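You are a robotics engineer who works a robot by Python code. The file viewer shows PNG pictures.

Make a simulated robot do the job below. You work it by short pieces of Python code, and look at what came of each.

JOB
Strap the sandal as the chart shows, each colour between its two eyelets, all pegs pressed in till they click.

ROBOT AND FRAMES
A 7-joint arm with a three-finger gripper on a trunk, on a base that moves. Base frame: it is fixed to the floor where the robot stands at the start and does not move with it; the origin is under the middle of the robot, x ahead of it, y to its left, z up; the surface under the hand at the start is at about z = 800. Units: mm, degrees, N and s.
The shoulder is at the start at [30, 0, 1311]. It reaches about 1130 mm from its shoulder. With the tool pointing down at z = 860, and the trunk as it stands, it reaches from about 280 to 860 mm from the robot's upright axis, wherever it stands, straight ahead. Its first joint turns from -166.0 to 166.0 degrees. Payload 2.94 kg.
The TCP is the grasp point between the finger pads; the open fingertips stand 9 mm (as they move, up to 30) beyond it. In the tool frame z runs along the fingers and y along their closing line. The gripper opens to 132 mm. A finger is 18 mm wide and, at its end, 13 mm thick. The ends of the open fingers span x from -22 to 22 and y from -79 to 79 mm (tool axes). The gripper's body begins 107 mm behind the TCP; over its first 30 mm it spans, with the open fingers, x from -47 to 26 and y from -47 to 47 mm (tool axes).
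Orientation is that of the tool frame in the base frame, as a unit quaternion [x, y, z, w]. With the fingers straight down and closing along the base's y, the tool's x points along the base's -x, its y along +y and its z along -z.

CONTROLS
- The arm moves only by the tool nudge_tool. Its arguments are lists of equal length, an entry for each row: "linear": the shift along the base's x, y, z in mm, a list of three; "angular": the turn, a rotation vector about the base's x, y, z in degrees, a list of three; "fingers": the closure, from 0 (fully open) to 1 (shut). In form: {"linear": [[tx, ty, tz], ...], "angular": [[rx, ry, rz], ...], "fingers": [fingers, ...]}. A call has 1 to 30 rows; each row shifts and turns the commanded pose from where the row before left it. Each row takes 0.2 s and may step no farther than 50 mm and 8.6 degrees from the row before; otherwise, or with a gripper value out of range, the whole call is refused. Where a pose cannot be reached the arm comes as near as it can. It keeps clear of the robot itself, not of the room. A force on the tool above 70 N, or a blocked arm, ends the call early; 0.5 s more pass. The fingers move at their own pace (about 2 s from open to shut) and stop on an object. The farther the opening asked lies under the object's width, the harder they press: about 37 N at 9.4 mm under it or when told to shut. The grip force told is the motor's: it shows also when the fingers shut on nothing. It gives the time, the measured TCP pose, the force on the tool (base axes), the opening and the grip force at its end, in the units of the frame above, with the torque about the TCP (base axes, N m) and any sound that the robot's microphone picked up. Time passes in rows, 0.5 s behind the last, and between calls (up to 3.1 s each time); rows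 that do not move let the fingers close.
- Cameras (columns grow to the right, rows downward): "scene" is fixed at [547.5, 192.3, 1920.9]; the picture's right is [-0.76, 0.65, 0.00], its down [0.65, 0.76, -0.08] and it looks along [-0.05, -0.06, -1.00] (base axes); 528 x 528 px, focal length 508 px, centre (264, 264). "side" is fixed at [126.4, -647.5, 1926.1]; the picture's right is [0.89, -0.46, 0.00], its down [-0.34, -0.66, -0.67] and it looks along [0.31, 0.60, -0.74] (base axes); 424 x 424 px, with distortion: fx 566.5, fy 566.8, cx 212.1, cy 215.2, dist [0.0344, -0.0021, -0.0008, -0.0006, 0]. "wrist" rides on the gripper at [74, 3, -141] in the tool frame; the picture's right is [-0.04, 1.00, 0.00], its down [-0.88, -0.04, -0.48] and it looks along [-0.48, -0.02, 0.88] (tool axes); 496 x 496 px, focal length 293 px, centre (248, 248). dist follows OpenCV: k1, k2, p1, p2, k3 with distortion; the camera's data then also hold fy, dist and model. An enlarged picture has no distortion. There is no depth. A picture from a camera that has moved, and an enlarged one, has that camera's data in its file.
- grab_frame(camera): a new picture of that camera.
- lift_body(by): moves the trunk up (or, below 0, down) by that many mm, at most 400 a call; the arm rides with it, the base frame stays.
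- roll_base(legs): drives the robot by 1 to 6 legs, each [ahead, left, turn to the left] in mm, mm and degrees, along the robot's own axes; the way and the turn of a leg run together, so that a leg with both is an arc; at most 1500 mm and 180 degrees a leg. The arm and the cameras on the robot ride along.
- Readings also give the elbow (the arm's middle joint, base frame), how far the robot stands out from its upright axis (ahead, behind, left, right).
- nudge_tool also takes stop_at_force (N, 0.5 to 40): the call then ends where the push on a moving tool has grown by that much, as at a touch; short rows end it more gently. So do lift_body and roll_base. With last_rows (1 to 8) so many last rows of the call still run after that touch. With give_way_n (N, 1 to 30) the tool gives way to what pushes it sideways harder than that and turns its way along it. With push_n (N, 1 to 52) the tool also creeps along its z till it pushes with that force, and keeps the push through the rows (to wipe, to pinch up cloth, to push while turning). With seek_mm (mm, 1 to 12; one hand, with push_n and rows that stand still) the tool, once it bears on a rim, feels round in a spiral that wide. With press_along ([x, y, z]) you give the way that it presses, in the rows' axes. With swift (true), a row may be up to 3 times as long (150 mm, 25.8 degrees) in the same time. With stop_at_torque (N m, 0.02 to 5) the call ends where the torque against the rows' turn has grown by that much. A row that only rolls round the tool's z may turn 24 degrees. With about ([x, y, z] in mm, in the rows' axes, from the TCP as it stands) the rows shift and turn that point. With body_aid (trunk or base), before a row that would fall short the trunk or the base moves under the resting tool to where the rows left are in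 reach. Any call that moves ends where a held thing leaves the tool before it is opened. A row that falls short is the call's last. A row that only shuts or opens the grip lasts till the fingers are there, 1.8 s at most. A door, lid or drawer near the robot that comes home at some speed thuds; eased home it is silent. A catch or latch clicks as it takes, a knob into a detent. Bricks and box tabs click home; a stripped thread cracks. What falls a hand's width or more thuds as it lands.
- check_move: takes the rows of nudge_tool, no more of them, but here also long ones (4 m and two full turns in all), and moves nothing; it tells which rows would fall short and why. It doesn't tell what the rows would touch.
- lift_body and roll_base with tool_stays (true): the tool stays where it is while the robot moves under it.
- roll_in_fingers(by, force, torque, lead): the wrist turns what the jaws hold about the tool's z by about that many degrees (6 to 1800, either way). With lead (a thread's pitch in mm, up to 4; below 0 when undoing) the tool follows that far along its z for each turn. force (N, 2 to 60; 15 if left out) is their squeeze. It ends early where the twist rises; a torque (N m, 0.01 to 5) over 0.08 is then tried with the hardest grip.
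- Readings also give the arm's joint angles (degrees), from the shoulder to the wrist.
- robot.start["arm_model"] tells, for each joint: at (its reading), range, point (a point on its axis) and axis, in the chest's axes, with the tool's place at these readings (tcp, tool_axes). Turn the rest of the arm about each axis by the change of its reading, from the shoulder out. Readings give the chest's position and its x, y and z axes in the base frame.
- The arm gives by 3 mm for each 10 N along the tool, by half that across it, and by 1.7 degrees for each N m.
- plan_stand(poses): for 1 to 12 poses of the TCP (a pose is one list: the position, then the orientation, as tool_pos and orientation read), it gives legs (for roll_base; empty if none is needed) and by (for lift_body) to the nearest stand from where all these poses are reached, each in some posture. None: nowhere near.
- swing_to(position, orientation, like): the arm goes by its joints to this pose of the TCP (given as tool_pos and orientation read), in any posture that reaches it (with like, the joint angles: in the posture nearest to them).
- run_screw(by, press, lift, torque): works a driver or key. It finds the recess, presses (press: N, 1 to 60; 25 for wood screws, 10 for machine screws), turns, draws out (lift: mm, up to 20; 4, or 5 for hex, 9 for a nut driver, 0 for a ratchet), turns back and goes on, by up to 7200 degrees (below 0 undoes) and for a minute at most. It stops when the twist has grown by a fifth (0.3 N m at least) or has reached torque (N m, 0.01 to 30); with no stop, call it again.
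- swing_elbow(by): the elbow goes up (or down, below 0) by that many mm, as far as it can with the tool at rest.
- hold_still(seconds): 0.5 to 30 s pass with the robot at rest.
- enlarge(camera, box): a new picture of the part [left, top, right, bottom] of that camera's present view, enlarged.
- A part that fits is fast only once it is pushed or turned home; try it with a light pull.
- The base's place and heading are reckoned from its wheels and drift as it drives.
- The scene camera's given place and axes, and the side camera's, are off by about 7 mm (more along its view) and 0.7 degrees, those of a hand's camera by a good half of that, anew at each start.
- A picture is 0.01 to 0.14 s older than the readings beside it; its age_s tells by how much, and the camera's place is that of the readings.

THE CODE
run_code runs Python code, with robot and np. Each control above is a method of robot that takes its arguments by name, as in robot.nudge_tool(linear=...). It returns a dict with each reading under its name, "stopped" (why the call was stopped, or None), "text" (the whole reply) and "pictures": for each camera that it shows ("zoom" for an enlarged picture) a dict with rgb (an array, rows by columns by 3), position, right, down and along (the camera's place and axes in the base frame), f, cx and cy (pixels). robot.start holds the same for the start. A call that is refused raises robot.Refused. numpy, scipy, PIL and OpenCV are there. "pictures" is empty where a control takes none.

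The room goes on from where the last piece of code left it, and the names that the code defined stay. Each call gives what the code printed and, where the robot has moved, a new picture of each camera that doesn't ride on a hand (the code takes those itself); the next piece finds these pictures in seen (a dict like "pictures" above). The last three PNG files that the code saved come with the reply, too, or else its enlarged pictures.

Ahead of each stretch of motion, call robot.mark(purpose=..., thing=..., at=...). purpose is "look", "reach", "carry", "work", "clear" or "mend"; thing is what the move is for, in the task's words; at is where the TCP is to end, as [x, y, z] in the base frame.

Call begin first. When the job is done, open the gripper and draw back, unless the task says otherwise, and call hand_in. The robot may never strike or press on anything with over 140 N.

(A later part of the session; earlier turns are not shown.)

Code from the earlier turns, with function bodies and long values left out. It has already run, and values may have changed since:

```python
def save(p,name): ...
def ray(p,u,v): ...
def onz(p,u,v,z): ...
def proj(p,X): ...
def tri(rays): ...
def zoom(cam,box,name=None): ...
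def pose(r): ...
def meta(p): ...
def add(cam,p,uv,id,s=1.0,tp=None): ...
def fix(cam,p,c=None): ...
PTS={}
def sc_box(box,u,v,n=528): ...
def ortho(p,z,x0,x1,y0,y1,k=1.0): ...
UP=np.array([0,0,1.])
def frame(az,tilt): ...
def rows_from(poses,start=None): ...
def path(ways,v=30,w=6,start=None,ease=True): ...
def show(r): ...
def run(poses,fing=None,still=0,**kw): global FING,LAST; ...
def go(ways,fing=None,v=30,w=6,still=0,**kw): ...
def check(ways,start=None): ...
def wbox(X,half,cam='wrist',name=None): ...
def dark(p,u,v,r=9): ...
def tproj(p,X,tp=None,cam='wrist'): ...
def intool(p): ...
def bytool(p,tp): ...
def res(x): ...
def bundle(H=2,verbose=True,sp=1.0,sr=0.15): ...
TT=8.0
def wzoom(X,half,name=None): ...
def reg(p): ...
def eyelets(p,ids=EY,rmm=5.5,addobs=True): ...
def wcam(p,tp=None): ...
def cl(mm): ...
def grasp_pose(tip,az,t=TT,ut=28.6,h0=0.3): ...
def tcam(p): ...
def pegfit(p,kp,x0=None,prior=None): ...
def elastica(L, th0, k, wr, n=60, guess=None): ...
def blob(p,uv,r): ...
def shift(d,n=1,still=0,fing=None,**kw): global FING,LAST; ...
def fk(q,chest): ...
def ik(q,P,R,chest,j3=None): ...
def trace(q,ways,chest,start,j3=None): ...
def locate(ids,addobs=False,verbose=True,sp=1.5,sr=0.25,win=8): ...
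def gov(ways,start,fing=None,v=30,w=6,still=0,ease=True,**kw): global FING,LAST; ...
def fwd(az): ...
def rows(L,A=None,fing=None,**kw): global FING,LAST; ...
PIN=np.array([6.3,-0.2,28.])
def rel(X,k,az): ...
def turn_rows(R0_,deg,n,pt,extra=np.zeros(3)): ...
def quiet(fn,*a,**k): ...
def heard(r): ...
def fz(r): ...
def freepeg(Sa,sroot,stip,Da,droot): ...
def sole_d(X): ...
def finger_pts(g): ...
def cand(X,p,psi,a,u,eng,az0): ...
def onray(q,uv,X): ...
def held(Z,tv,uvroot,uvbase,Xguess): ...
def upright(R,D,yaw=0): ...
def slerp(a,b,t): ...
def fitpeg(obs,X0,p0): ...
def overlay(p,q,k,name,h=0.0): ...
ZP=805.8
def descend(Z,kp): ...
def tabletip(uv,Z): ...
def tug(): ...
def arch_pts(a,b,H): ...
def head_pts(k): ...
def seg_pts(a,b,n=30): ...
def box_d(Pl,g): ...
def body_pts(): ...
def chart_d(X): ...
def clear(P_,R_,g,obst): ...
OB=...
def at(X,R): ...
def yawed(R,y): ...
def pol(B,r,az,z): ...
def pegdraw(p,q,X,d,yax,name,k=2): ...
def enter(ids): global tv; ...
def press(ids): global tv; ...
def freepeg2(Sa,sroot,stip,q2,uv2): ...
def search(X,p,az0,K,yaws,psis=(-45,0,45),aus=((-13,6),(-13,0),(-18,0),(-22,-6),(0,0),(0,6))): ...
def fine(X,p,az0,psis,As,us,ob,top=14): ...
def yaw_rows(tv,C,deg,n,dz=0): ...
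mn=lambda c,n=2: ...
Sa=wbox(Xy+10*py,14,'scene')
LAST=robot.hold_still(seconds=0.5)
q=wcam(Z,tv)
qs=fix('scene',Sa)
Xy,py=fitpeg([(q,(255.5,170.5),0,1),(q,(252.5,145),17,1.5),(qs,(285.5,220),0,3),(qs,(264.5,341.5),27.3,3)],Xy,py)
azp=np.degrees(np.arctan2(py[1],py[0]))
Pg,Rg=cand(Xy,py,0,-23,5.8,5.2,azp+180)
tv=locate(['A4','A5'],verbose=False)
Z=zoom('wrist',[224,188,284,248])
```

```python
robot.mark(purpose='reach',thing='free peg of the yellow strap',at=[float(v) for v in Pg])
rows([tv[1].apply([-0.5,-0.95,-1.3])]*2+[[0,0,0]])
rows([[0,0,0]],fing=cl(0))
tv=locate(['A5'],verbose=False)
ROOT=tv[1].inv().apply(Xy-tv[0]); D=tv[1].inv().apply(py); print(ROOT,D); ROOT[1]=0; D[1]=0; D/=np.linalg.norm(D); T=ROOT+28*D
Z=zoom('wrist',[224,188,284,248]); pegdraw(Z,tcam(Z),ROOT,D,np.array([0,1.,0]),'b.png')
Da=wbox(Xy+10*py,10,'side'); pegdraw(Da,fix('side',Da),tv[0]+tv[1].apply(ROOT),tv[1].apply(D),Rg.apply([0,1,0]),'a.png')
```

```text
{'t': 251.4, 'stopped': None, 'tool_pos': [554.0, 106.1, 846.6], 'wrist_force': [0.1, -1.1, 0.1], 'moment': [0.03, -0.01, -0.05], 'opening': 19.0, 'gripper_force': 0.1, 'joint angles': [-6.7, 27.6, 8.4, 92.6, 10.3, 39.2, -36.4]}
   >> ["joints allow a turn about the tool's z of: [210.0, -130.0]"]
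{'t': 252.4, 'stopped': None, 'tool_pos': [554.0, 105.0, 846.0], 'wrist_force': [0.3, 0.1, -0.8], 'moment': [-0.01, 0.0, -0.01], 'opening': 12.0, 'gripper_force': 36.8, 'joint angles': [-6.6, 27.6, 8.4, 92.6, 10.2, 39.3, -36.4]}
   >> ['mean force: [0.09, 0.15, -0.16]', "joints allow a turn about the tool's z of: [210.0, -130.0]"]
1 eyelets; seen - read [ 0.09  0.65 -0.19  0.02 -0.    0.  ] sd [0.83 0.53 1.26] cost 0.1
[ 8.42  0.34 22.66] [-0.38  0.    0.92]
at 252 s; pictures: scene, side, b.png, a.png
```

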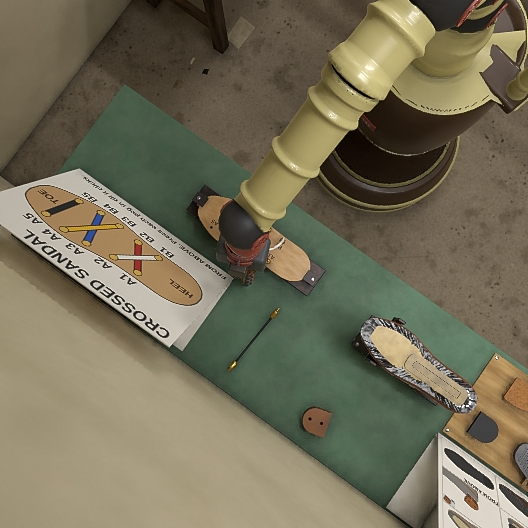

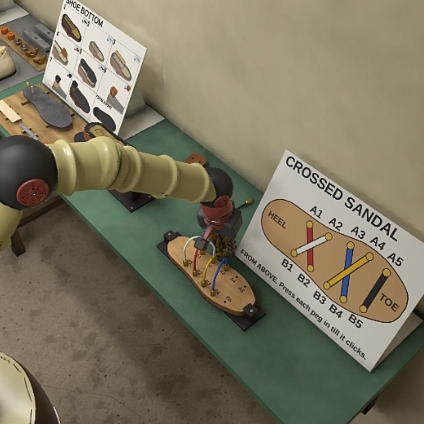

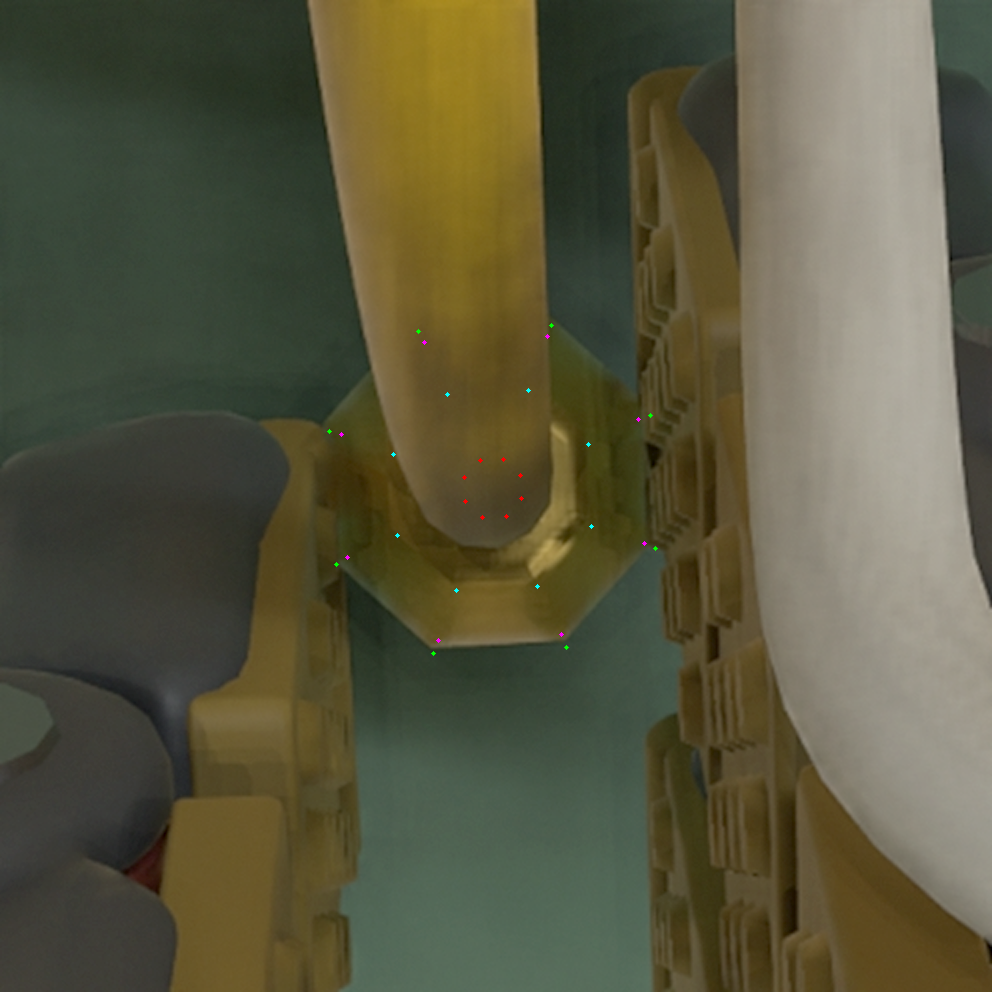

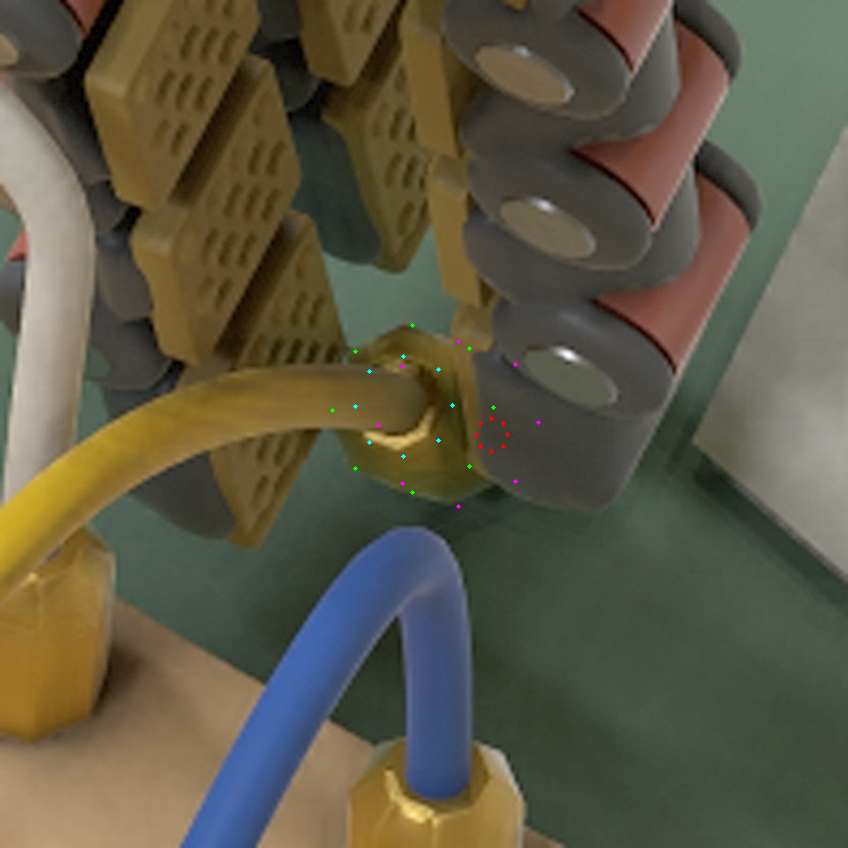

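```python
ROOT=np.array([8.6,0,22.3]); T=ROOT+28*D
K='A4'; B=PTS['B3']; Ru=upright(tv[1],D); tip0=tv[0]+tv[1].apply(T); Ri=yawed(Ru,-80)
ways=[at(tip0+[-5,-4,28],slerp(tv[1],Ru,0.3)),at(pol(B,112,30,868),yawed(slerp(tv[1],Ru,0.7),-14)),at(pol(B,96,12,884),yawed(slerp(tv[1],Ru,0.9),-48)),at(pol(B,86,-7,868),yawed(Ru,-75)),at(PTS[K]+[0,0,8],Ri)]
ps=path(ways,15,6,start=tv); print([mn(clear(P_,R_,12,OB),1)[0] for P_,R_ in ps]); print(min(clear(P_,R_,12,OB)['chart'] for P_,R_ in ps[3:])); check(ways,tv)
robot.mark(purpose='carry',thing='second yellow strap peg over the blue strap to eyelet A4',at=[float(v) for v in ways[-1][0]])
gov(ways,tv,v=15,w=6,still=2)
ids=['A5','B5']
tv=locate(ids); print('tip rel',tv[0]+tv[1].apply(T)-PTS[K],tv[1].apply(D))
Z=zoom('wrist',[224,188,284,248]); pegdraw(Z,tcam(Z),ROOT,D,np.array([0,1.,0]),'b.png')
Sa=wbox(PTS[K]+[0,0,16],14,'scene'); pegdraw(Sa,fix('scene',Sa),tv[0]+tv[1].apply(ROOT),tv[1].apply(D),tv[1].apply([0,1.,0]),'a.png'); zoom('wrist',[0,0,496,496],'c.png');
```

```text
[('chart', 12.0), ('sole', 15.5), ('sole', 16.5), ('whiteheads', 21.8), ('whiteheads', 23.8), ('white', 23.2), ('white', 22.4), ('white', 22.0), ('white', 21.7), ('white', 22.2), ('white', 23.8), ('white', 26.3), ('white', 29.7), ('blue', 31.7), ('blue', 28.5), ('blue', 26.1), ('blue', 22.7), ('blue', 20.4), ('blue', 19.4), ('blue', 16.2), ('blue', 13.7), ('blue', 12.9), ('blue', 12.6)]
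26.3
every row is in reach
{'t': 257.7, 'stopped': None, 'tool_pos': [551.7, 11.9, 885.4], 'wrist_force': [0.7, -0.8, -0.2], 'moment': [-0.01, -0.03, 0.0], 'opening': 12.0, 'gripper_force': 37.0, 'joint angles': [4.7, 44.2, 1.4, 68.5, 14.9, 83.7, 35.3]}
   >> ['mean force: [0.09, 0.03, -0.17]', "joints allow a turn about the tool's z of: [130.0, -200.0]"]
A5 [  1.25 -32.37] area 87.8 REJECTED
B5 [ 4.61 -5.85] area 35.3 
1 eyelets; seen - read [ 0.08 -0.81  0.15 -0.02  0.    0.03] sd [0.53 0.52 1.43] cost 0.2
tip rel [1.12 0.15 9.05] [-0.    0.01 -1.  ]
at 258 s; pictures: scene, side, b.png, a.png, c.png
```

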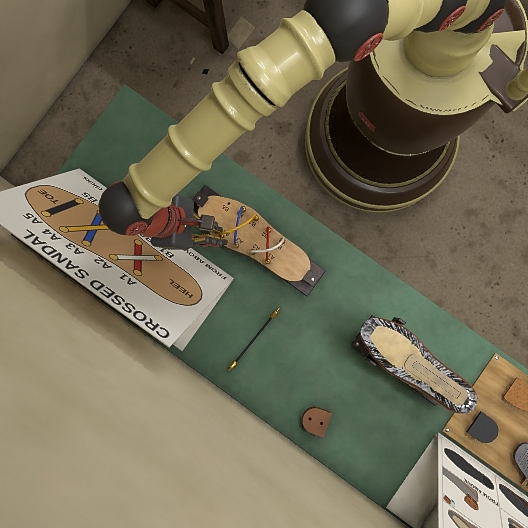

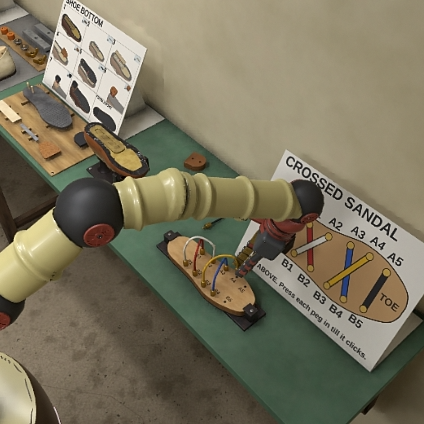

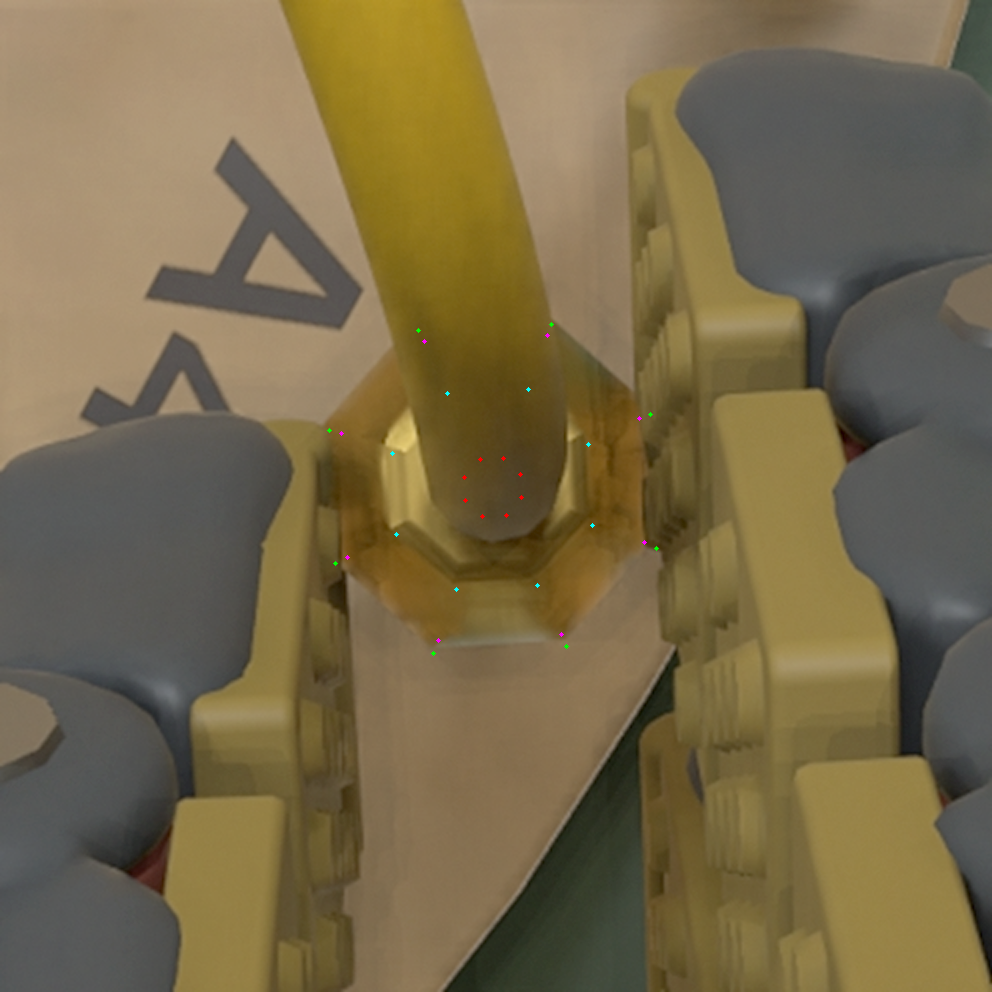

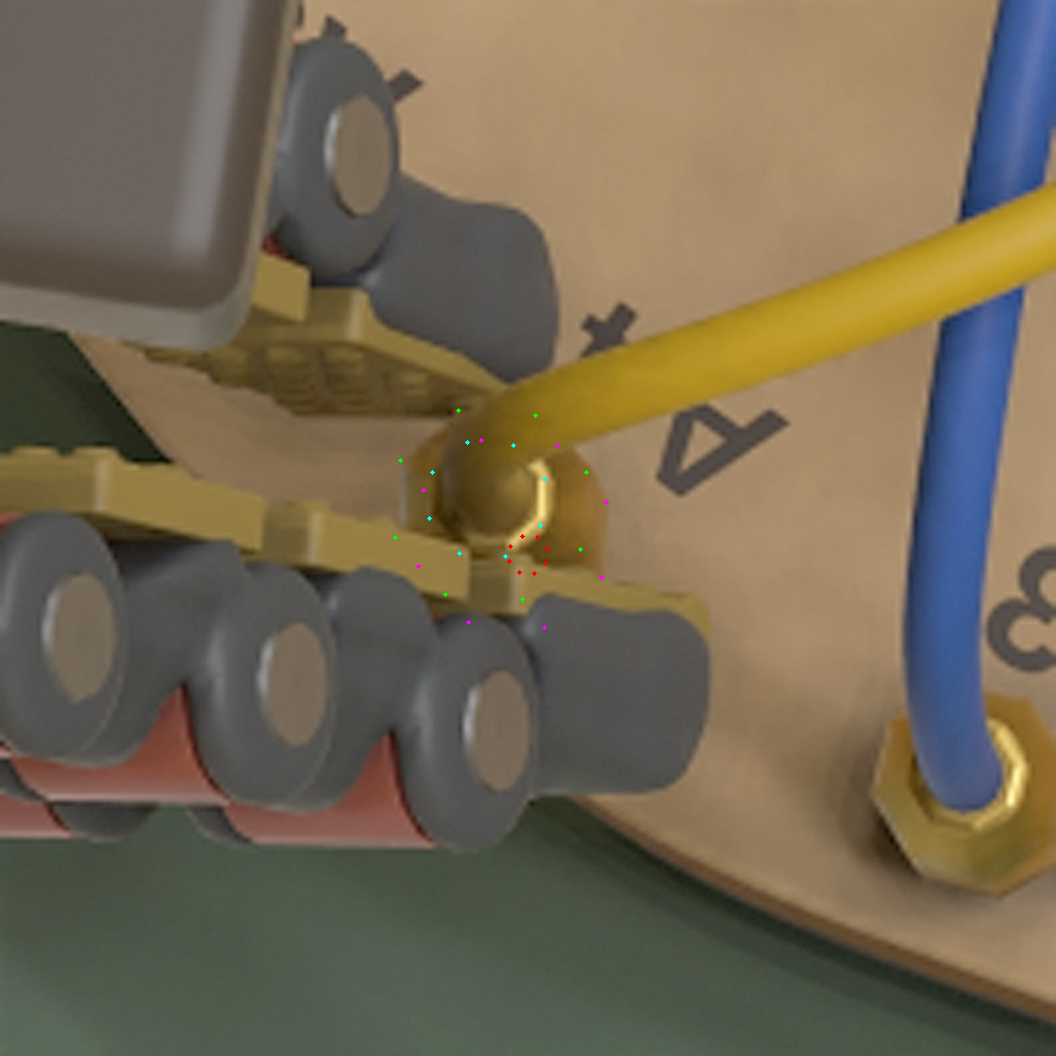

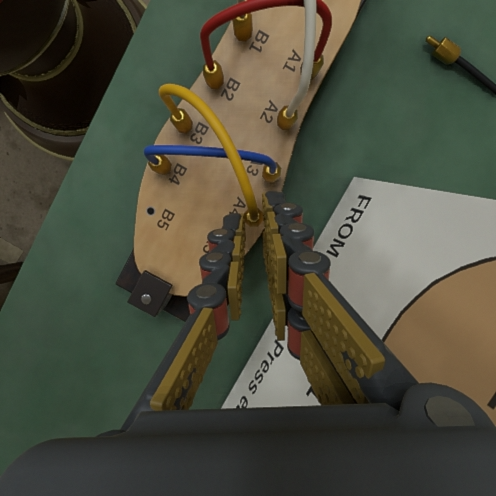

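```python
ROOT=np.array([8.75,-0.2,22.3]); T=ROOT+28*D; Ri=upright(tv[1],D); ids=['B5']
robot.mark(purpose='work',thing='second yellow strap peg into eyelet A4',at=[float(v) for v in PTS[K]+[0,0,-11]-Ri.apply(T)])
gov([(PTS[K]+[0,0,3]-Ri.apply(T),Ri)],tv,v=2.5,w=2,still=1)
def enter(ids,depth=4.4):
    global tv
    tv=locate(ids,verbose=False); e=tv[0]+tv[1].apply(T)-PTS[K]; print('tip rel',e)
    n=int(np.ceil((e[2]+depth-0.6)/1.3))
    rows([[-e[0],-e[1],-0.6]]+[[0,0,-(e[2]+depth-0.6)/n]]*n,stop_at_force=6)
    tv=locate(ids,verbose=False); e=tv[0]+tv[1].apply(T)-PTS[K]; print('tip rel',e); return e
e=enter(ids)
if e[2]<-2.8: press(ids)
Z=zoom('wrist',[224,188,284,248]); pegdraw(Z,tcam(Z),ROOT,D,np.array([0,1.,0]),'b.png')
Da=wbox(PTS[K]+[0,0,12],9,'side'); overlay(Da,fix('side',Da),K,'a.png')
```

```text
{'t': 258.8, 'stopped': None, 'tool_pos': [550.2, 12.1, 877.7], 'wrist_force': [0.7, -0.1, -0.8], 'moment': [-0.01, 0.03, 0.0], 'opening': 12.0, 'gripper_force': 36.8, 'joint angles': [4.5, 44.3, 1.7, 68.7, 14.2, 82.8, 35.6]}
   >> ["joints allow a turn about the tool's z of: [130.0, -200.0]"]
1 eyelets; seen - read [ 1.25 -1.49 -0.02 -0.03 -0.03  0.07] sd [0.53 0.53 1.43] cost 0.9
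tip rel [ 0.57 -0.9   1.1 ]
{'t': 260.3, 'stopped': None, 'tool_pos': [550.4, 12.0, 875.5], 'wrist_force': [1.3, -1.3, 2.9], 'moment': [-0.02, 0.01, 0.0], 'opening': 12.0, 'gripper_force': 36.6, 'joint angles': [4.4, 44.3, 1.9, 68.9, 14.2, 82.5, 35.6]}
   >> ["joints allow a turn about the tool's z of: [130.0, -200.0]"]
1 eyelets; seen - read [ 0.22 -0.51  0.06 -0.01 -0.    0.02] sd [0.52 0.52 1.42] cost 0.1
tip rel [-0.27  0.01 -1.02]
at 260 s; pictures: scene, side, b.png, a.png
```

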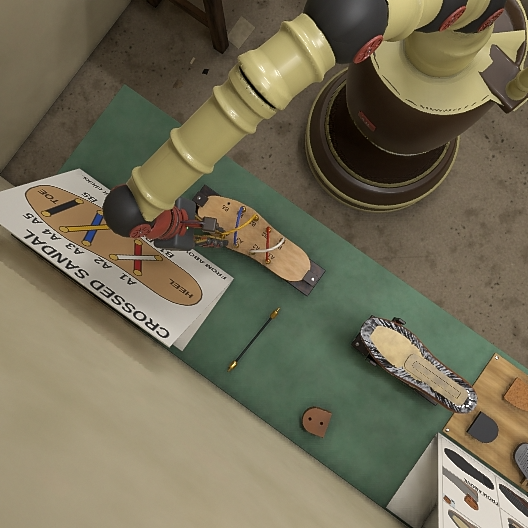

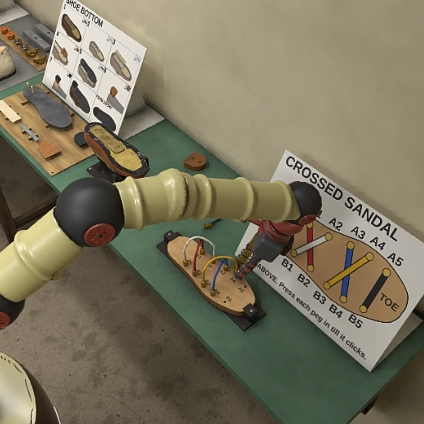

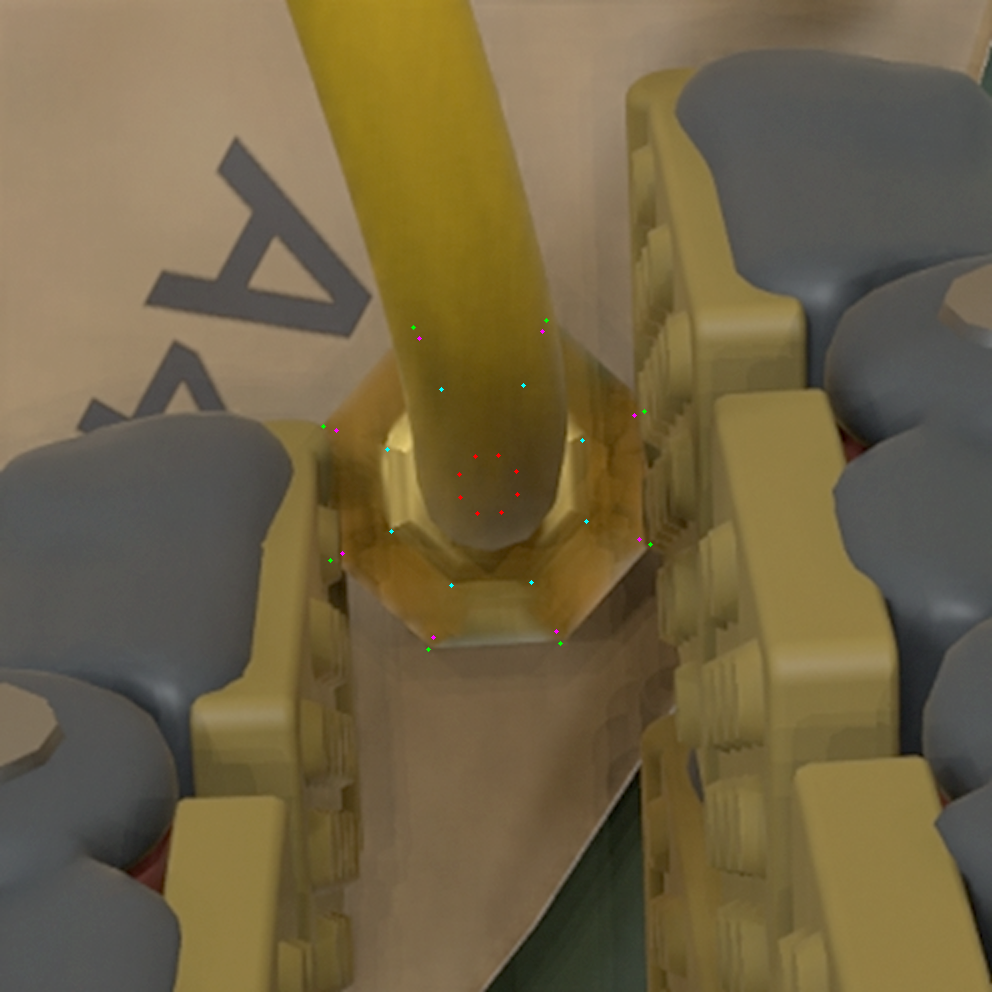

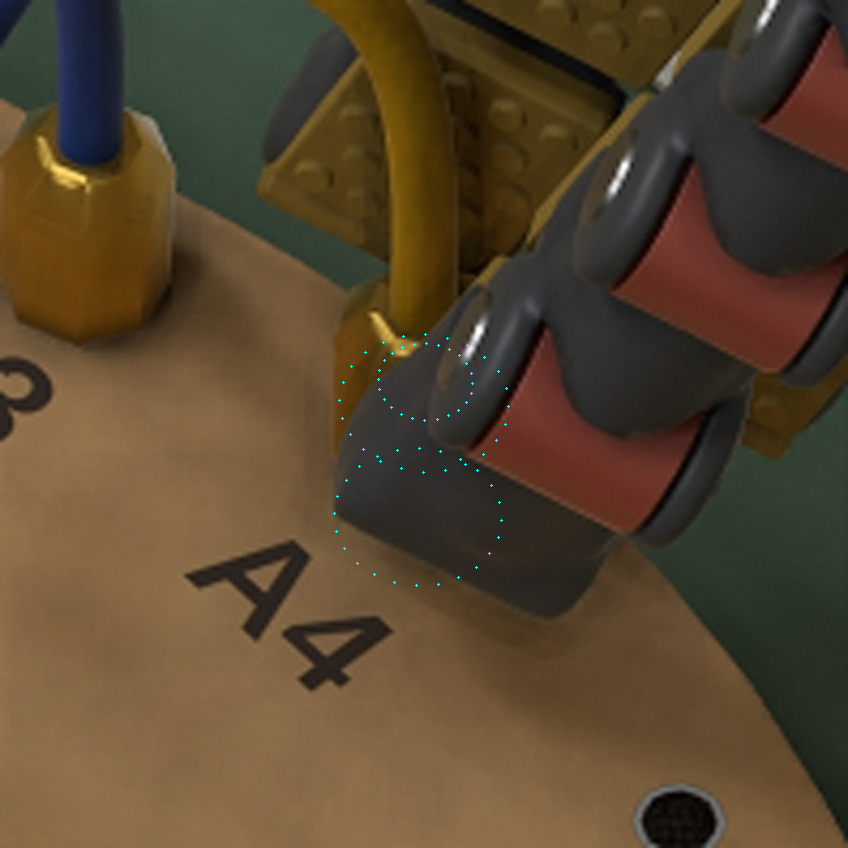

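```python
print(pose(LAST))
print({k:np.round(v,1) for k,v in PTS.items()})
```

```text
(array([550.4,  12. , 875.5]), Rotation.from_matrix(array([[-0.66,  0.7 , -0.28],
                            [ 0.65,  0.72,  0.27],
                            [ 0.39, -0.  , -0.92]])))
{'A1': array([498.4, 123.3, 831.4]), 'A2': array([509.8,  88. , 831.3]), 'A3': array([527.3,  54.1, 831.4]), 'A4': array([538.8,  23. , 831.4]), 'A5': array([542.6, -10.1, 831.4]), 'B1': array([448.1, 111. , 831.4]), 'B2': array([454.8,  74.5, 831.4]), 'B3': array([458.3,  37.3, 831.4]), 'B4': array([466.1,   5.2, 831.4]), 'B5': array([481.1, -25.1, 831.4]), 'blktip': array([543.5, 214.1, 805.6]), 'cA1': array([702. ,  -9.3, 965.9]), 'cA2': array([716.7, -59.5, 969.7]), 'cA3': array([ 735.6, -109.6,  982.7]), 'cA4': array([ 750.9, -154.3,  986.8]), 'cA5': array([ 758.8, -200.5,  982.1]), 'cB1': array([663.6, -19.7, 896.1]), 'cB2': array([673.8, -71.9, 894.1]), 'cB3': array([ 683.7, -123.3,  885.7]), 'cB4': array([ 693.9, -169.3,  887.9]), 'cB5': array([ 710.9, -212.7,  896.8]), 'redtip': array([539.5, 158.6, 805.8]), 'scrH': array([451.9, 213.3, 836. ]), 'scrT': array([522.1, -75.1, 835.9])}
at 260 s; pictures: none, as the robot has not moved
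```

```python
robot.mark(purpose='work',thing='yellow peg into eyelet A4',at=[550.8,11.6,866])
rows([[0.4,-0.4,-0.5],[0,0,-1.2],[0,0,-1.2]],stop_at_force=6)
tv=locate(ids,verbose=False); print('tip rel',tv[0]+tv[1].apply(T)-PTS[K])
```

```text
{'t': 261.2, 'stopped': None, 'tool_pos': [549.6, 11.9, 870.3], 'wrist_force': [-0.1, -0.8, 4.1], 'moment': [0.03, 0.06, 0.04], 'opening': 12.0, 'gripper_force': 37.3, 'joint angles': [4.4, 44.5, 2.0, 68.8, 14.3, 82.4, 35.5]}
   >> ["joints allow a turn about the tool's z of: [130.0, -200.0]"]
1 eyelets; seen - read [ 0.44 -1.05  0.11 -0.02 -0.    0.04] sd [0.51 0.51 1.42] cost 0.3
tip rel [-0.84 -0.64 -6.16]
at 261 s; pictures: scene, side, 831_zoom.png
```

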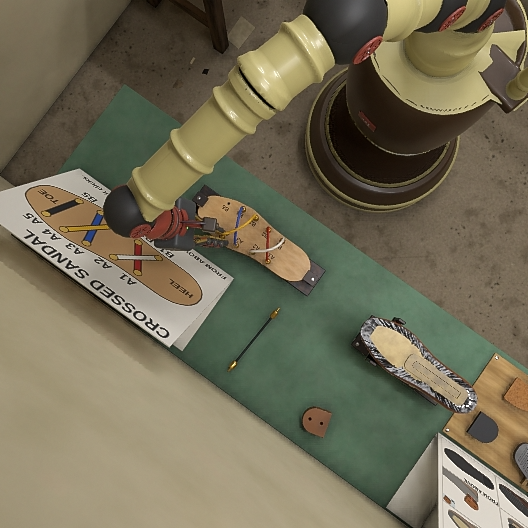

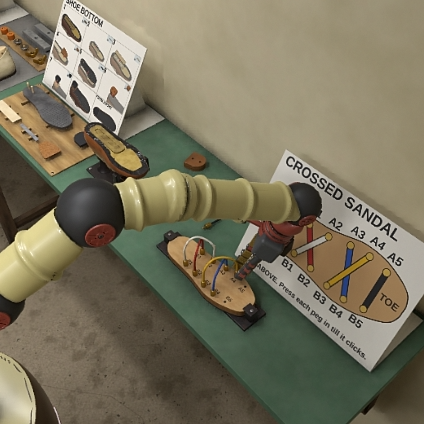

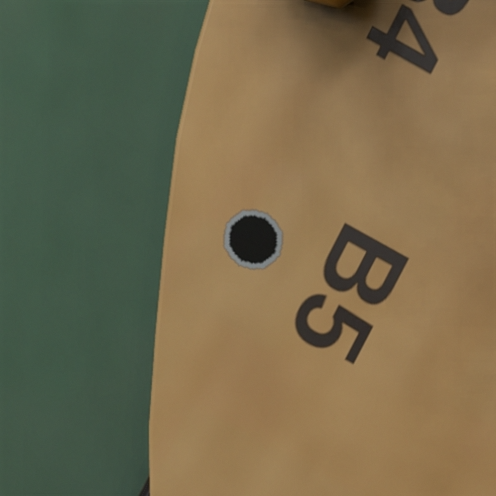

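```python
robot.mark(purpose='work',thing='press yellow peg home in A4',at=[549.6,11.9,865])
press(ids)
print(LAST['text'])
```

```text
{'t': 263.4, 'stopped': None, 'tool_pos': [550.0, 11.5, 865.3], 'wrist_force': [-2.6, -0.2, 18.1], 'moment': [0.2, 0.31, 0.04], 'opening': 12.0, 'gripper_force': 37.5, 'joint angles': [4.5, 45.5, 2.1, 68.1, 14.5, 82.4, 35.2]}
   >> ['mean force: [-1.18, -0.73, 13.95]', "joints allow a turn about the tool's z of: [130.0, -200.0]", 'heard: snap']
1 eyelets; seen - read [ 0.84 -0.4  -0.15 -0.   -0.02  0.03] sd [0.52 0.51 1.41] cost 0.2
sank 5.260711716199012 tip rel [ -0.27  -0.18 -11.31] finger gap 3.13170317584661
t: 263.4
tool_pos: [550.0, 11.5, 865.3]
orientation: [0.37, 0.907, 0.075, -0.185]
wrist_force: [-2.6, -0.2, 18.1]
mean force: [-1.18, -0.73, 13.95]
moment: [0.2, 0.31, 0.04]
opening: 12.0
gripper_force: 37.5
joint angles: [4.5, 45.5, 2.1, 68.1, 14.5, 82.4, 35.2]
elbow: [234.0, -31.2, 1257.4]
joints allow a turn about the tool's z of: [130.0, -200.0]
trunk travel left (down, up): [-45.0, 495.0]
robot x, y, heading: [-153.1, 2.0, -0.5]
stands out: [829.0, 274.0, 287.0, 270.0]
chest position: [-145.2, 0.5, 980.5]
chest axes: [[1.0, -0.005, -0.0037], [0.005, 1.0, -0.0004], [0.0037, 0.0004, 1.0]]
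heard: snap
at 263 s; pictures: scene, side, 834_zoom.png
```

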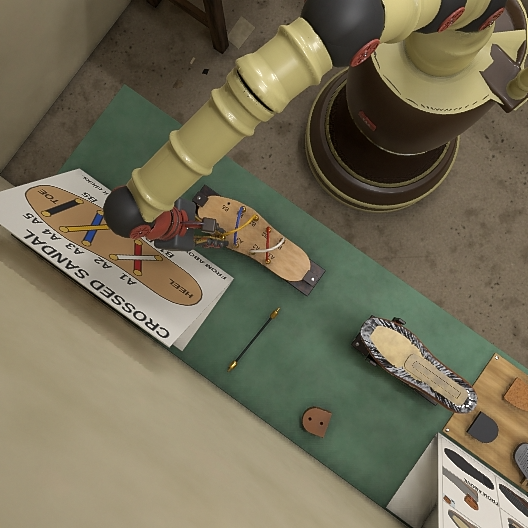

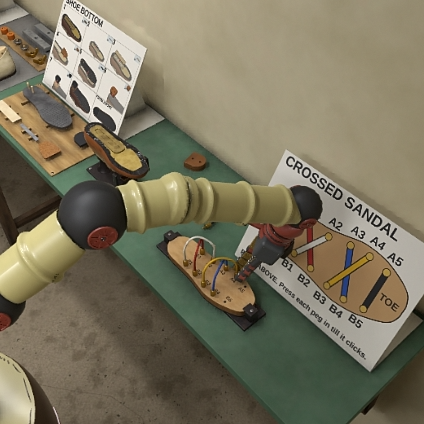

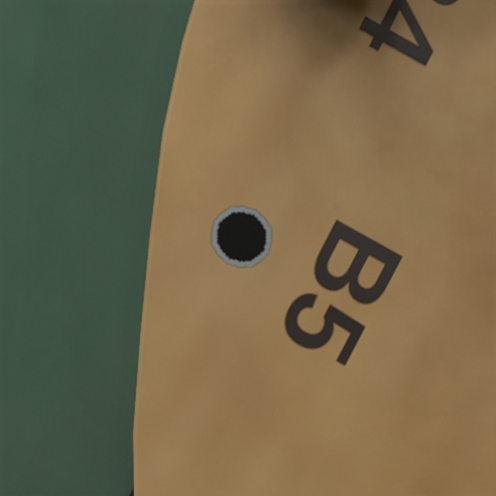

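```python
robot.mark(purpose='work',thing='light pull on yellow peg in A4',at=[550,11.5,867])
print(tug())
tv=locate(ids,verbose=False); print('tip rel',tv[0]+tv[1].apply(T)-PTS[K])
Zb=zoom('scene',[215,295,299,379],'a.png')
print(TT, OB.keys())
```

```text
up 6.6 force [3.05, -0.6, 4.12] [549.7, 11.6, 865.4] []
up 1.6 force [3.69, 0.66, -1.28] [549.6, 11.6, 865.5] []
up 0.5 force [5.08, -0.62, -0.7] [549.5, 11.7, 865.5] []
up 0.7 force [5.09, -2.04, -2.8] [549.5, 11.8, 865.6] []
True
1 eyelets; seen - read [ 0.88 -0.2  -0.19  0.   -0.02  0.02] sd [0.51 0.52 1.41] cost 0.2
tip rel [ -0.31  -0.14 -11.29]
8.0 dict_keys(['red', 'redheads', 'blkhead', 'blk', 'white', 'whiteheads', 'blue', 'blueheads'])
at 267 s; pictures: scene, side, a.png
```

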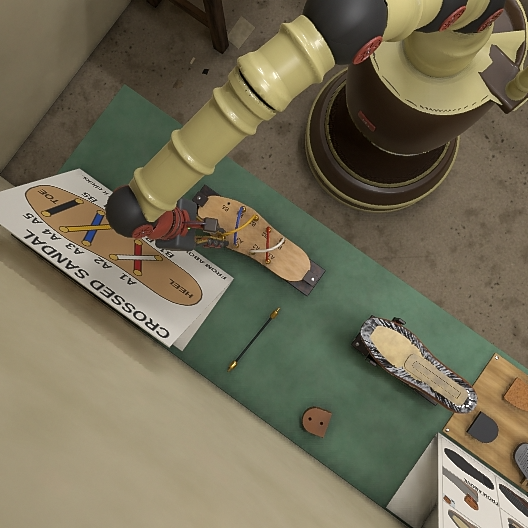

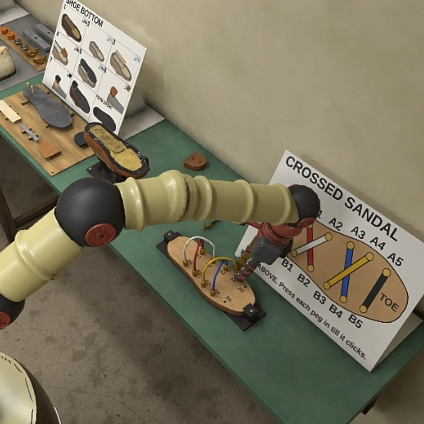

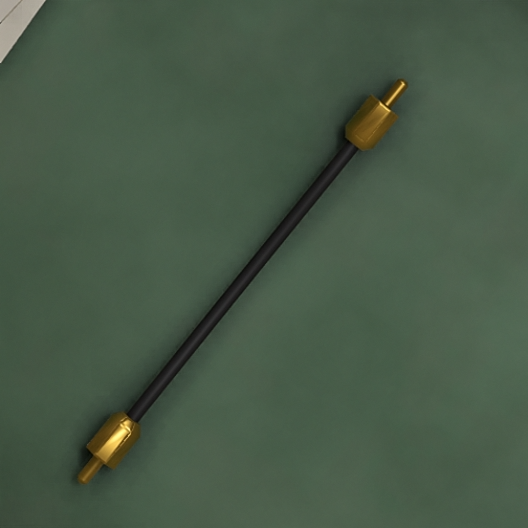

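```python
q=fix('scene',Zb)
tip=onz(q,404.5,80,ZP); root=onz(q,353,146,ZP); root2=onz(q,131,418,ZP); tip2=onz(q,81,484,ZP)
d=tip-root; azb=np.degrees(np.arctan2(d[1],d[0])); d2=tip-tip2
print(tip,root,azb,np.degrees(np.arctan2(d2[1],d2[0])),np.linalg.norm(d),np.linalg.norm(root-root2))
for k,(X_,r_) in OB.items(): print(k,X_.shape,r_,X_[:,2].max())
OB['yellow']=(arch_pts('A4','B3',88),3.5); OB['yellowheads']=(np.r_[head_pts('A4'),head_pts('B3')],6.3)
g,Rg=grasp_pose(tip,-169.5); print(g)
p0,r0=pose(LAST)
zt=r0.apply([0,0,1])
w1=(p0-zt*40,r0); w2=(w1[0]+[3,-3,62],slerp(r0,Rg,0.15)); w3=(np.array([562,120,975.]),slerp(r0,Rg,0.75)); w4=(g+[0,-8,85],Rg); w5=(g+[0,0,16],Rg)
for P_,R_ in path([w1,w2,w3,w4,w5],20,5):
    print(np.round(P_),mn(clear(P_,R_,22,OB),3))
check([w1,w2,w3,w4,w5])
```

```text
[543.68 214.2  805.8 ] [571.8 219.8 805.8] -168.737387335435 -169.45707941305943 28.662567219555477 119.40219083841684
red (58, 3) 2.5 907.3358331340435
redheads (8, 3) 6.5 844.3679194337661
blkhead (5, 3) 6.5 805.6027164311075
blk (60, 3) 2.5 805.6027164311075
white (66, 3) 2.5 917.3175201542407
whiteheads (8, 3) 6.5 844.3528280834258
blue (46, 3) 2.5 894.3325837265833
blueheads (8, 3) 6.5 844.372431564975
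[575.87 220.16 832.47]
[552.  10. 874.] [('yellowheads', 5.1), ('yellow', 7.0), ('sole', 11.5)]
[555.   7. 883.] [('yellow', 7.0), ('yellowheads', 11.8), ('blue', 18.7)]
[558.   4. 894.] [('yellow', 7.0), ('yellowheads', 22.0), ('blue', 23.5)]
[561.   1. 906.] [('yellow', 7.2), ('blue', 29.1), ('yellowheads', 34.1)]
[561.   0. 920.] [('yellow', 9.5), ('blue', 34.0), ('yellowheads', 47.1)]
[562.  -0. 935.] [('yellow', 16.2), ('blue', 42.3), ('yellowheads', 61.3)]
[563.  -1. 951.] [('yellow', 26.7), ('blue', 53.3), ('chart', 69.2)]
[563.   2. 965.] [('yellow', 36.8), ('blue', 63.1), ('chart', 75.0)]
[563.  17. 966.] [('yellow', 32.8), ('blue', 61.0), ('white', 69.5)]
[563.  34. 968.] [('yellow', 30.2), ('blue', 57.8), ('white', 62.0)]
[563.  51. 969.] [('yellow', 32.4), ('white', 56.3), ('blue', 57.0)]
[563.  68. 971.] [('yellow', 40.2), ('white', 52.9), ('blue', 59.5)]
[562.  85. 972.] [('yellow', 51.5), ('white', 53.5), ('chart', 64.2)]
[562. 102. 973.] [('white', 55.9), ('yellow', 64.8), ('red', 65.1)]
[562. 119. 975.] [('white', 57.9), ('red', 67.6), ('chart', 69.3)]
[564. 135. 965.] [('white', 58.3), ('red', 67.2), ('chart', 68.7)]
[567. 151. 955.] [('white', 63.7), ('red', 66.0), ('chart', 67.2)]
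[569. 167. 946.] [('chart', 65.2), ('red', 67.9), ('white', 72.8)]
[571. 182. 937.] [('chart', 61.2), ('red', 73.0), ('white', 84.1)]
[573. 196. 928.] [('chart', 60.8), ('red', 80.6), ('blkhead', 85.2)]
[575. 209. 919.] [('chart', 65.7), ('blkhead', 77.4), ('blk', 78.8)]
[576. 214. 906.] [('blkhead', 64.1), ('chart', 65.3), ('blk', 65.3)]
[576. 215. 891.] [('blkhead', 50.5), ('blk', 51.4), ('table', 59.4)]
[576. 217. 879.] [('blkhead', 38.1), ('blk', 38.9), ('table', 46.5)]
[576. 218. 867.] [('blkhead', 27.5), ('blk', 28.0), ('table', 35.0)]
[576. 219. 857.] [('blkhead', 18.3), ('blk', 19.1), ('table', 24.9)]
[576. 220. 848.] [('blkhead', 11.5), ('blk', 12.8), ('table', 16.4)]
every row is in reach
at 267 s; pictures: scene, side
```

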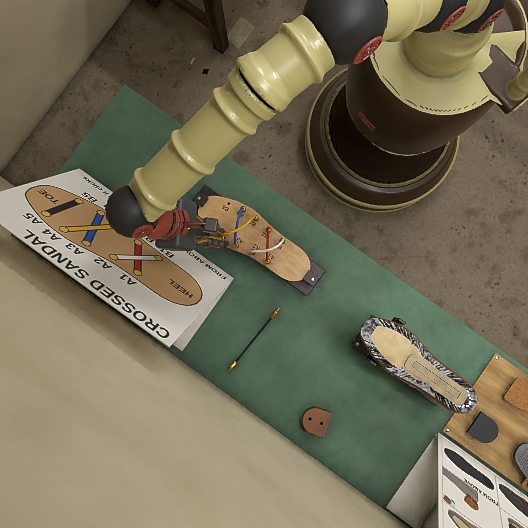

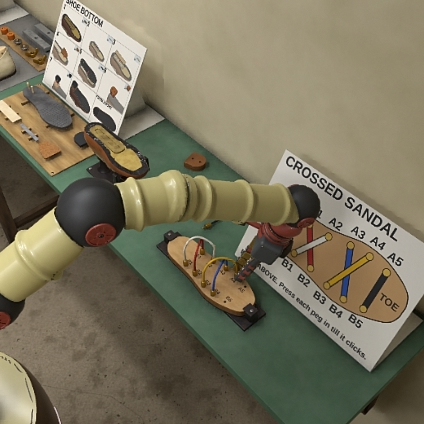

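```python
robot.mark(purpose='clear',thing='yellow peg in A4',at=[float(v) for v in w1[0]])
rows([[0,0,-0.6]],fing=cl(22))
p0,r0=pose(LAST)
w1=(p0-zt*40,r0); w2=(w1[0]+[3,-3,52],slerp(r0,Rg,0.15)); w3=(np.array([562,120,965.]),slerp(r0,Rg,0.75)); w4=(g+[0,-8,80],Rg); w5=(g+[0,0,16],Rg)
PP=path([w1,w2,w3,w4,w5],22,5)
print(len(PP))
run(PP[:7])
robot.mark(purpose='reach',thing='near peg of the black strap',at=[float(v) for v in g])
run(PP[7:],still=1)
Z=zoom('wrist',[206,160,288,242],'a.png')
```

```text
{'t': 268.9, 'stopped': None, 'tool_pos': [549.9, 13.0, 866.6], 'wrist_force': [0.5, -0.3, -0.4], 'moment': [0.02, 0.01, -0.04], 'opening': 21.9, 'gripper_force': 0.1, 'joint angles': [4.3, 44.2, 2.5, 69.4, 14.1, 81.2, 35.5]}
   >> ["joints allow a turn about the tool's z of: [130.0, -200.0]"]
24
{'t': 270.7, 'stopped': None, 'tool_pos': [563.1, 7.2, 956.2], 'wrist_force': [1.0, -0.1, 0.0], 'moment': [0.0, 0.01, -0.02], 'opening': 21.9, 'gripper_force': 0.1, 'joint angles': [3.4, 44.3, -1.7, 61.9, 10.7, 91.9, 28.9]}
   >> ["joints allow a turn about the tool's z of: [140.0, -200.0]"]
{'t': 274.5, 'stopped': None, 'tool_pos': [575.9, 221.9, 849.7], 'wrist_force': [-0.5, -0.1, -0.1], 'moment': [0.01, -0.02, 0.0], 'opening': 21.9, 'gripper_force': 0.1, 'joint angles': [-17.6, 46.8, 3.5, 62.8, 1.0, 74.3, 6.6]}
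   >> ["joints allow a turn about the tool's z of: [160.0, -170.0]"]
at 275 s; pictures: scene, side, a.png
```

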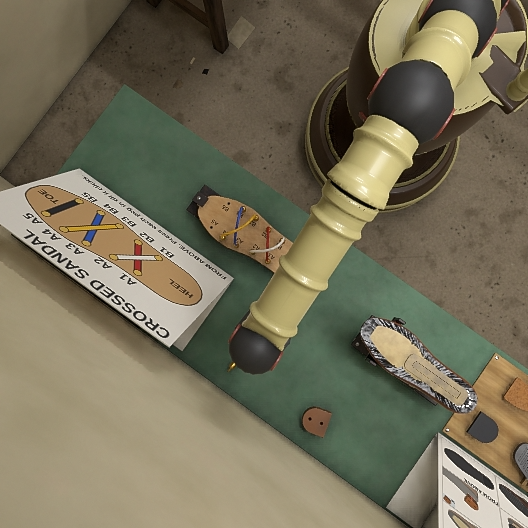

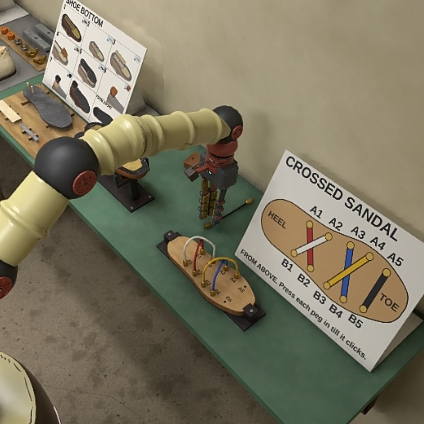

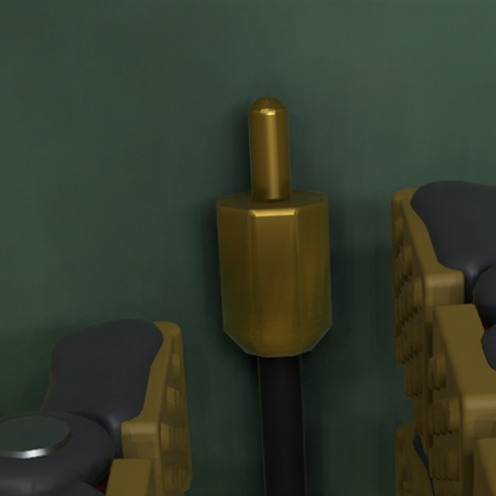

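```python
Sa=wbox(np.array([500,20,850.]),44,'scene','a.png')
Da=wbox(np.array([500,30,860.]),45,'side','b.png')
Db=wbox(PTS['A4']+[0,0,8],17,'side'); overlay(Db,fix('side',Db),'A4','c.png')
```

```text
at 275 s; pictures: a.png, b.png, c.png
```

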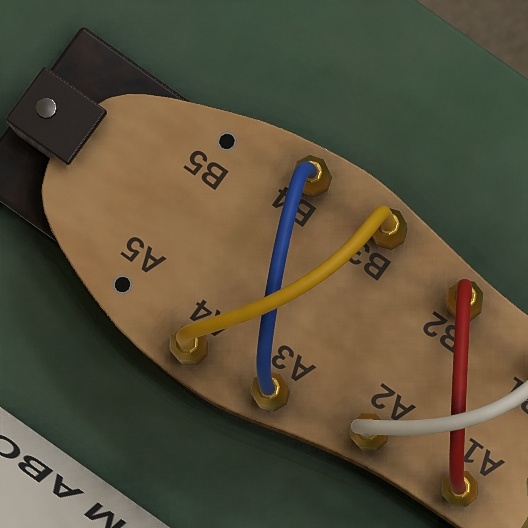

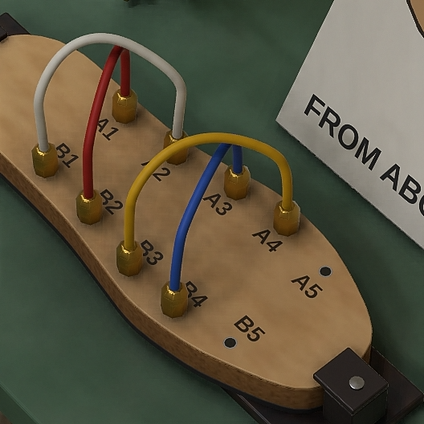

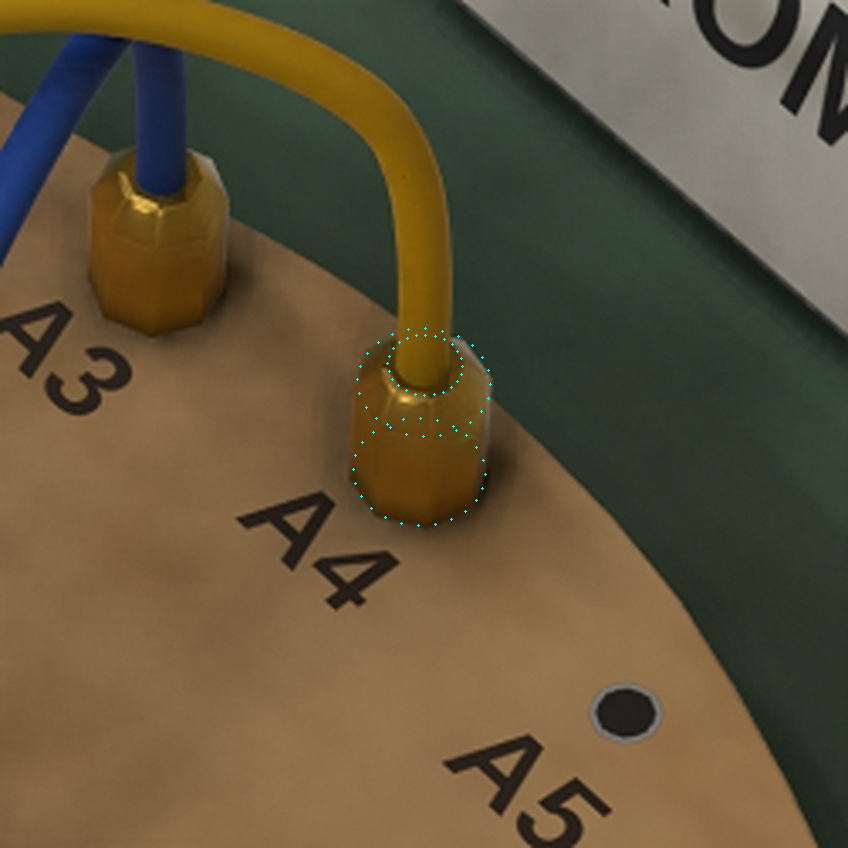

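```python
OB.pop('blk'); OB.pop('blkhead')
Dt=np.array([np.sin(np.radians(82)),0,np.cos(np.radians(82))]); Tt=np.array([28.6,0,30.4])
for AZ in (-160,-166,-175,180,172,165):
    Rh=frame(AZ,-47); P1=PTS['B5']-Rh.apply(Tt-2.2*Dt)
    Rv=frame(AZ,-47); P2=PTS['B5']+[0,0,22.5-5.5]-Rv.apply(PIN)
    Rw=frame(AZ,-18); P3=PTS['B5']+[0,0,22.5-11]-Rw.apply(PIN)
    print(AZ,mn(clear(P1,Rh,12,OB),3),mn(clear(P2,Rv,12,OB),3),mn(clear(P3,Rw,20,OB),3))
robot.mark(purpose='reach',thing='near peg of the black strap',at=[float(v) for v in g])
Z=descend(Z,dict(tip=(267,99),fl=(217,203),fr=(328,199),rl=(250,356),rr=(306,354)))
```

```text
-160 [('sole', 3.6), ('blueheads', 5.6), ('blue', 6.2)] [('sole', 4.5), ('blue', 7.2), ('blueheads', 7.9)] [('blue', 2.1), ('blueheads', 3.9), ('sole', 5.2)]
-166 [('blueheads', 3.5), ('sole', 3.6), ('blue', 5.5)] [('sole', 4.5), ('blue', 6.2), ('blueheads', 7.3)] [('blue', 1.5), ('blueheads', 3.3), ('sole', 5.2)]
-175 [('blueheads', 1.1), ('sole', 3.6), ('blue', 4.0)] [('blue', 4.1), ('sole', 4.5), ('blueheads', 5.8)] [('blue', -0.1), ('blueheads', 1.8), ('sole', 5.2)]
180 [('blueheads', 0.9), ('blue', 2.8), ('sole', 3.6)] [('blue', 2.7), ('sole', 4.5), ('blueheads', 4.5)] [('blue', -1.3), ('blueheads', 0.6), ('sole', 5.2)]
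172 [('blue', 0.4), ('blueheads', 2.0), ('sole', 3.6)] [('blue', 0.2), ('blueheads', 0.8), ('sole', 4.5)] [('blue', -3.7), ('blueheads', -1.4), ('sole', 5.2)]
165 [('blue', -2.0), ('sole', 3.6), ('blueheads', 3.7)] [('blue', -2.3), ('blueheads', -1.5), ('sole', 4.5)] [('blue', -4.7), ('blueheads', -0.9), ('sole', 5.2)]
tip [543.22 214.6  805.8 ] az -169.8191013259773 width 12.298079883374674 len 28.650937748379956
[ -0.46  -1.51 -17.23]
{'t': 276.6, 'stopped': "stopped in row 8: the force on the tool changed by as much as was asked; the commanded pose now lies on the row's line, as far along as the tool got", 'tool_pos': [574.6, 219.4, 831.0], 'wrist_force': [-0.1, -0.3, 0.7], 'moment': [-0.01, 0.04, 0.04], 'opening': 21.9, 'gripper_force': 0.0, 'joint angles': [-17.4, 47.1, 4.4, 63.5, 1.0, 72.5, 6.4]}
   >> ["joints allow a turn about the tool's z of: [160.0, -170.0]", "stopped in row 8: the force on the tool changed by as much as was asked; the commanded pose now lies on the row's line, as far along as the tool got"]
at 277 s; pictures: scene, side, a.png
```

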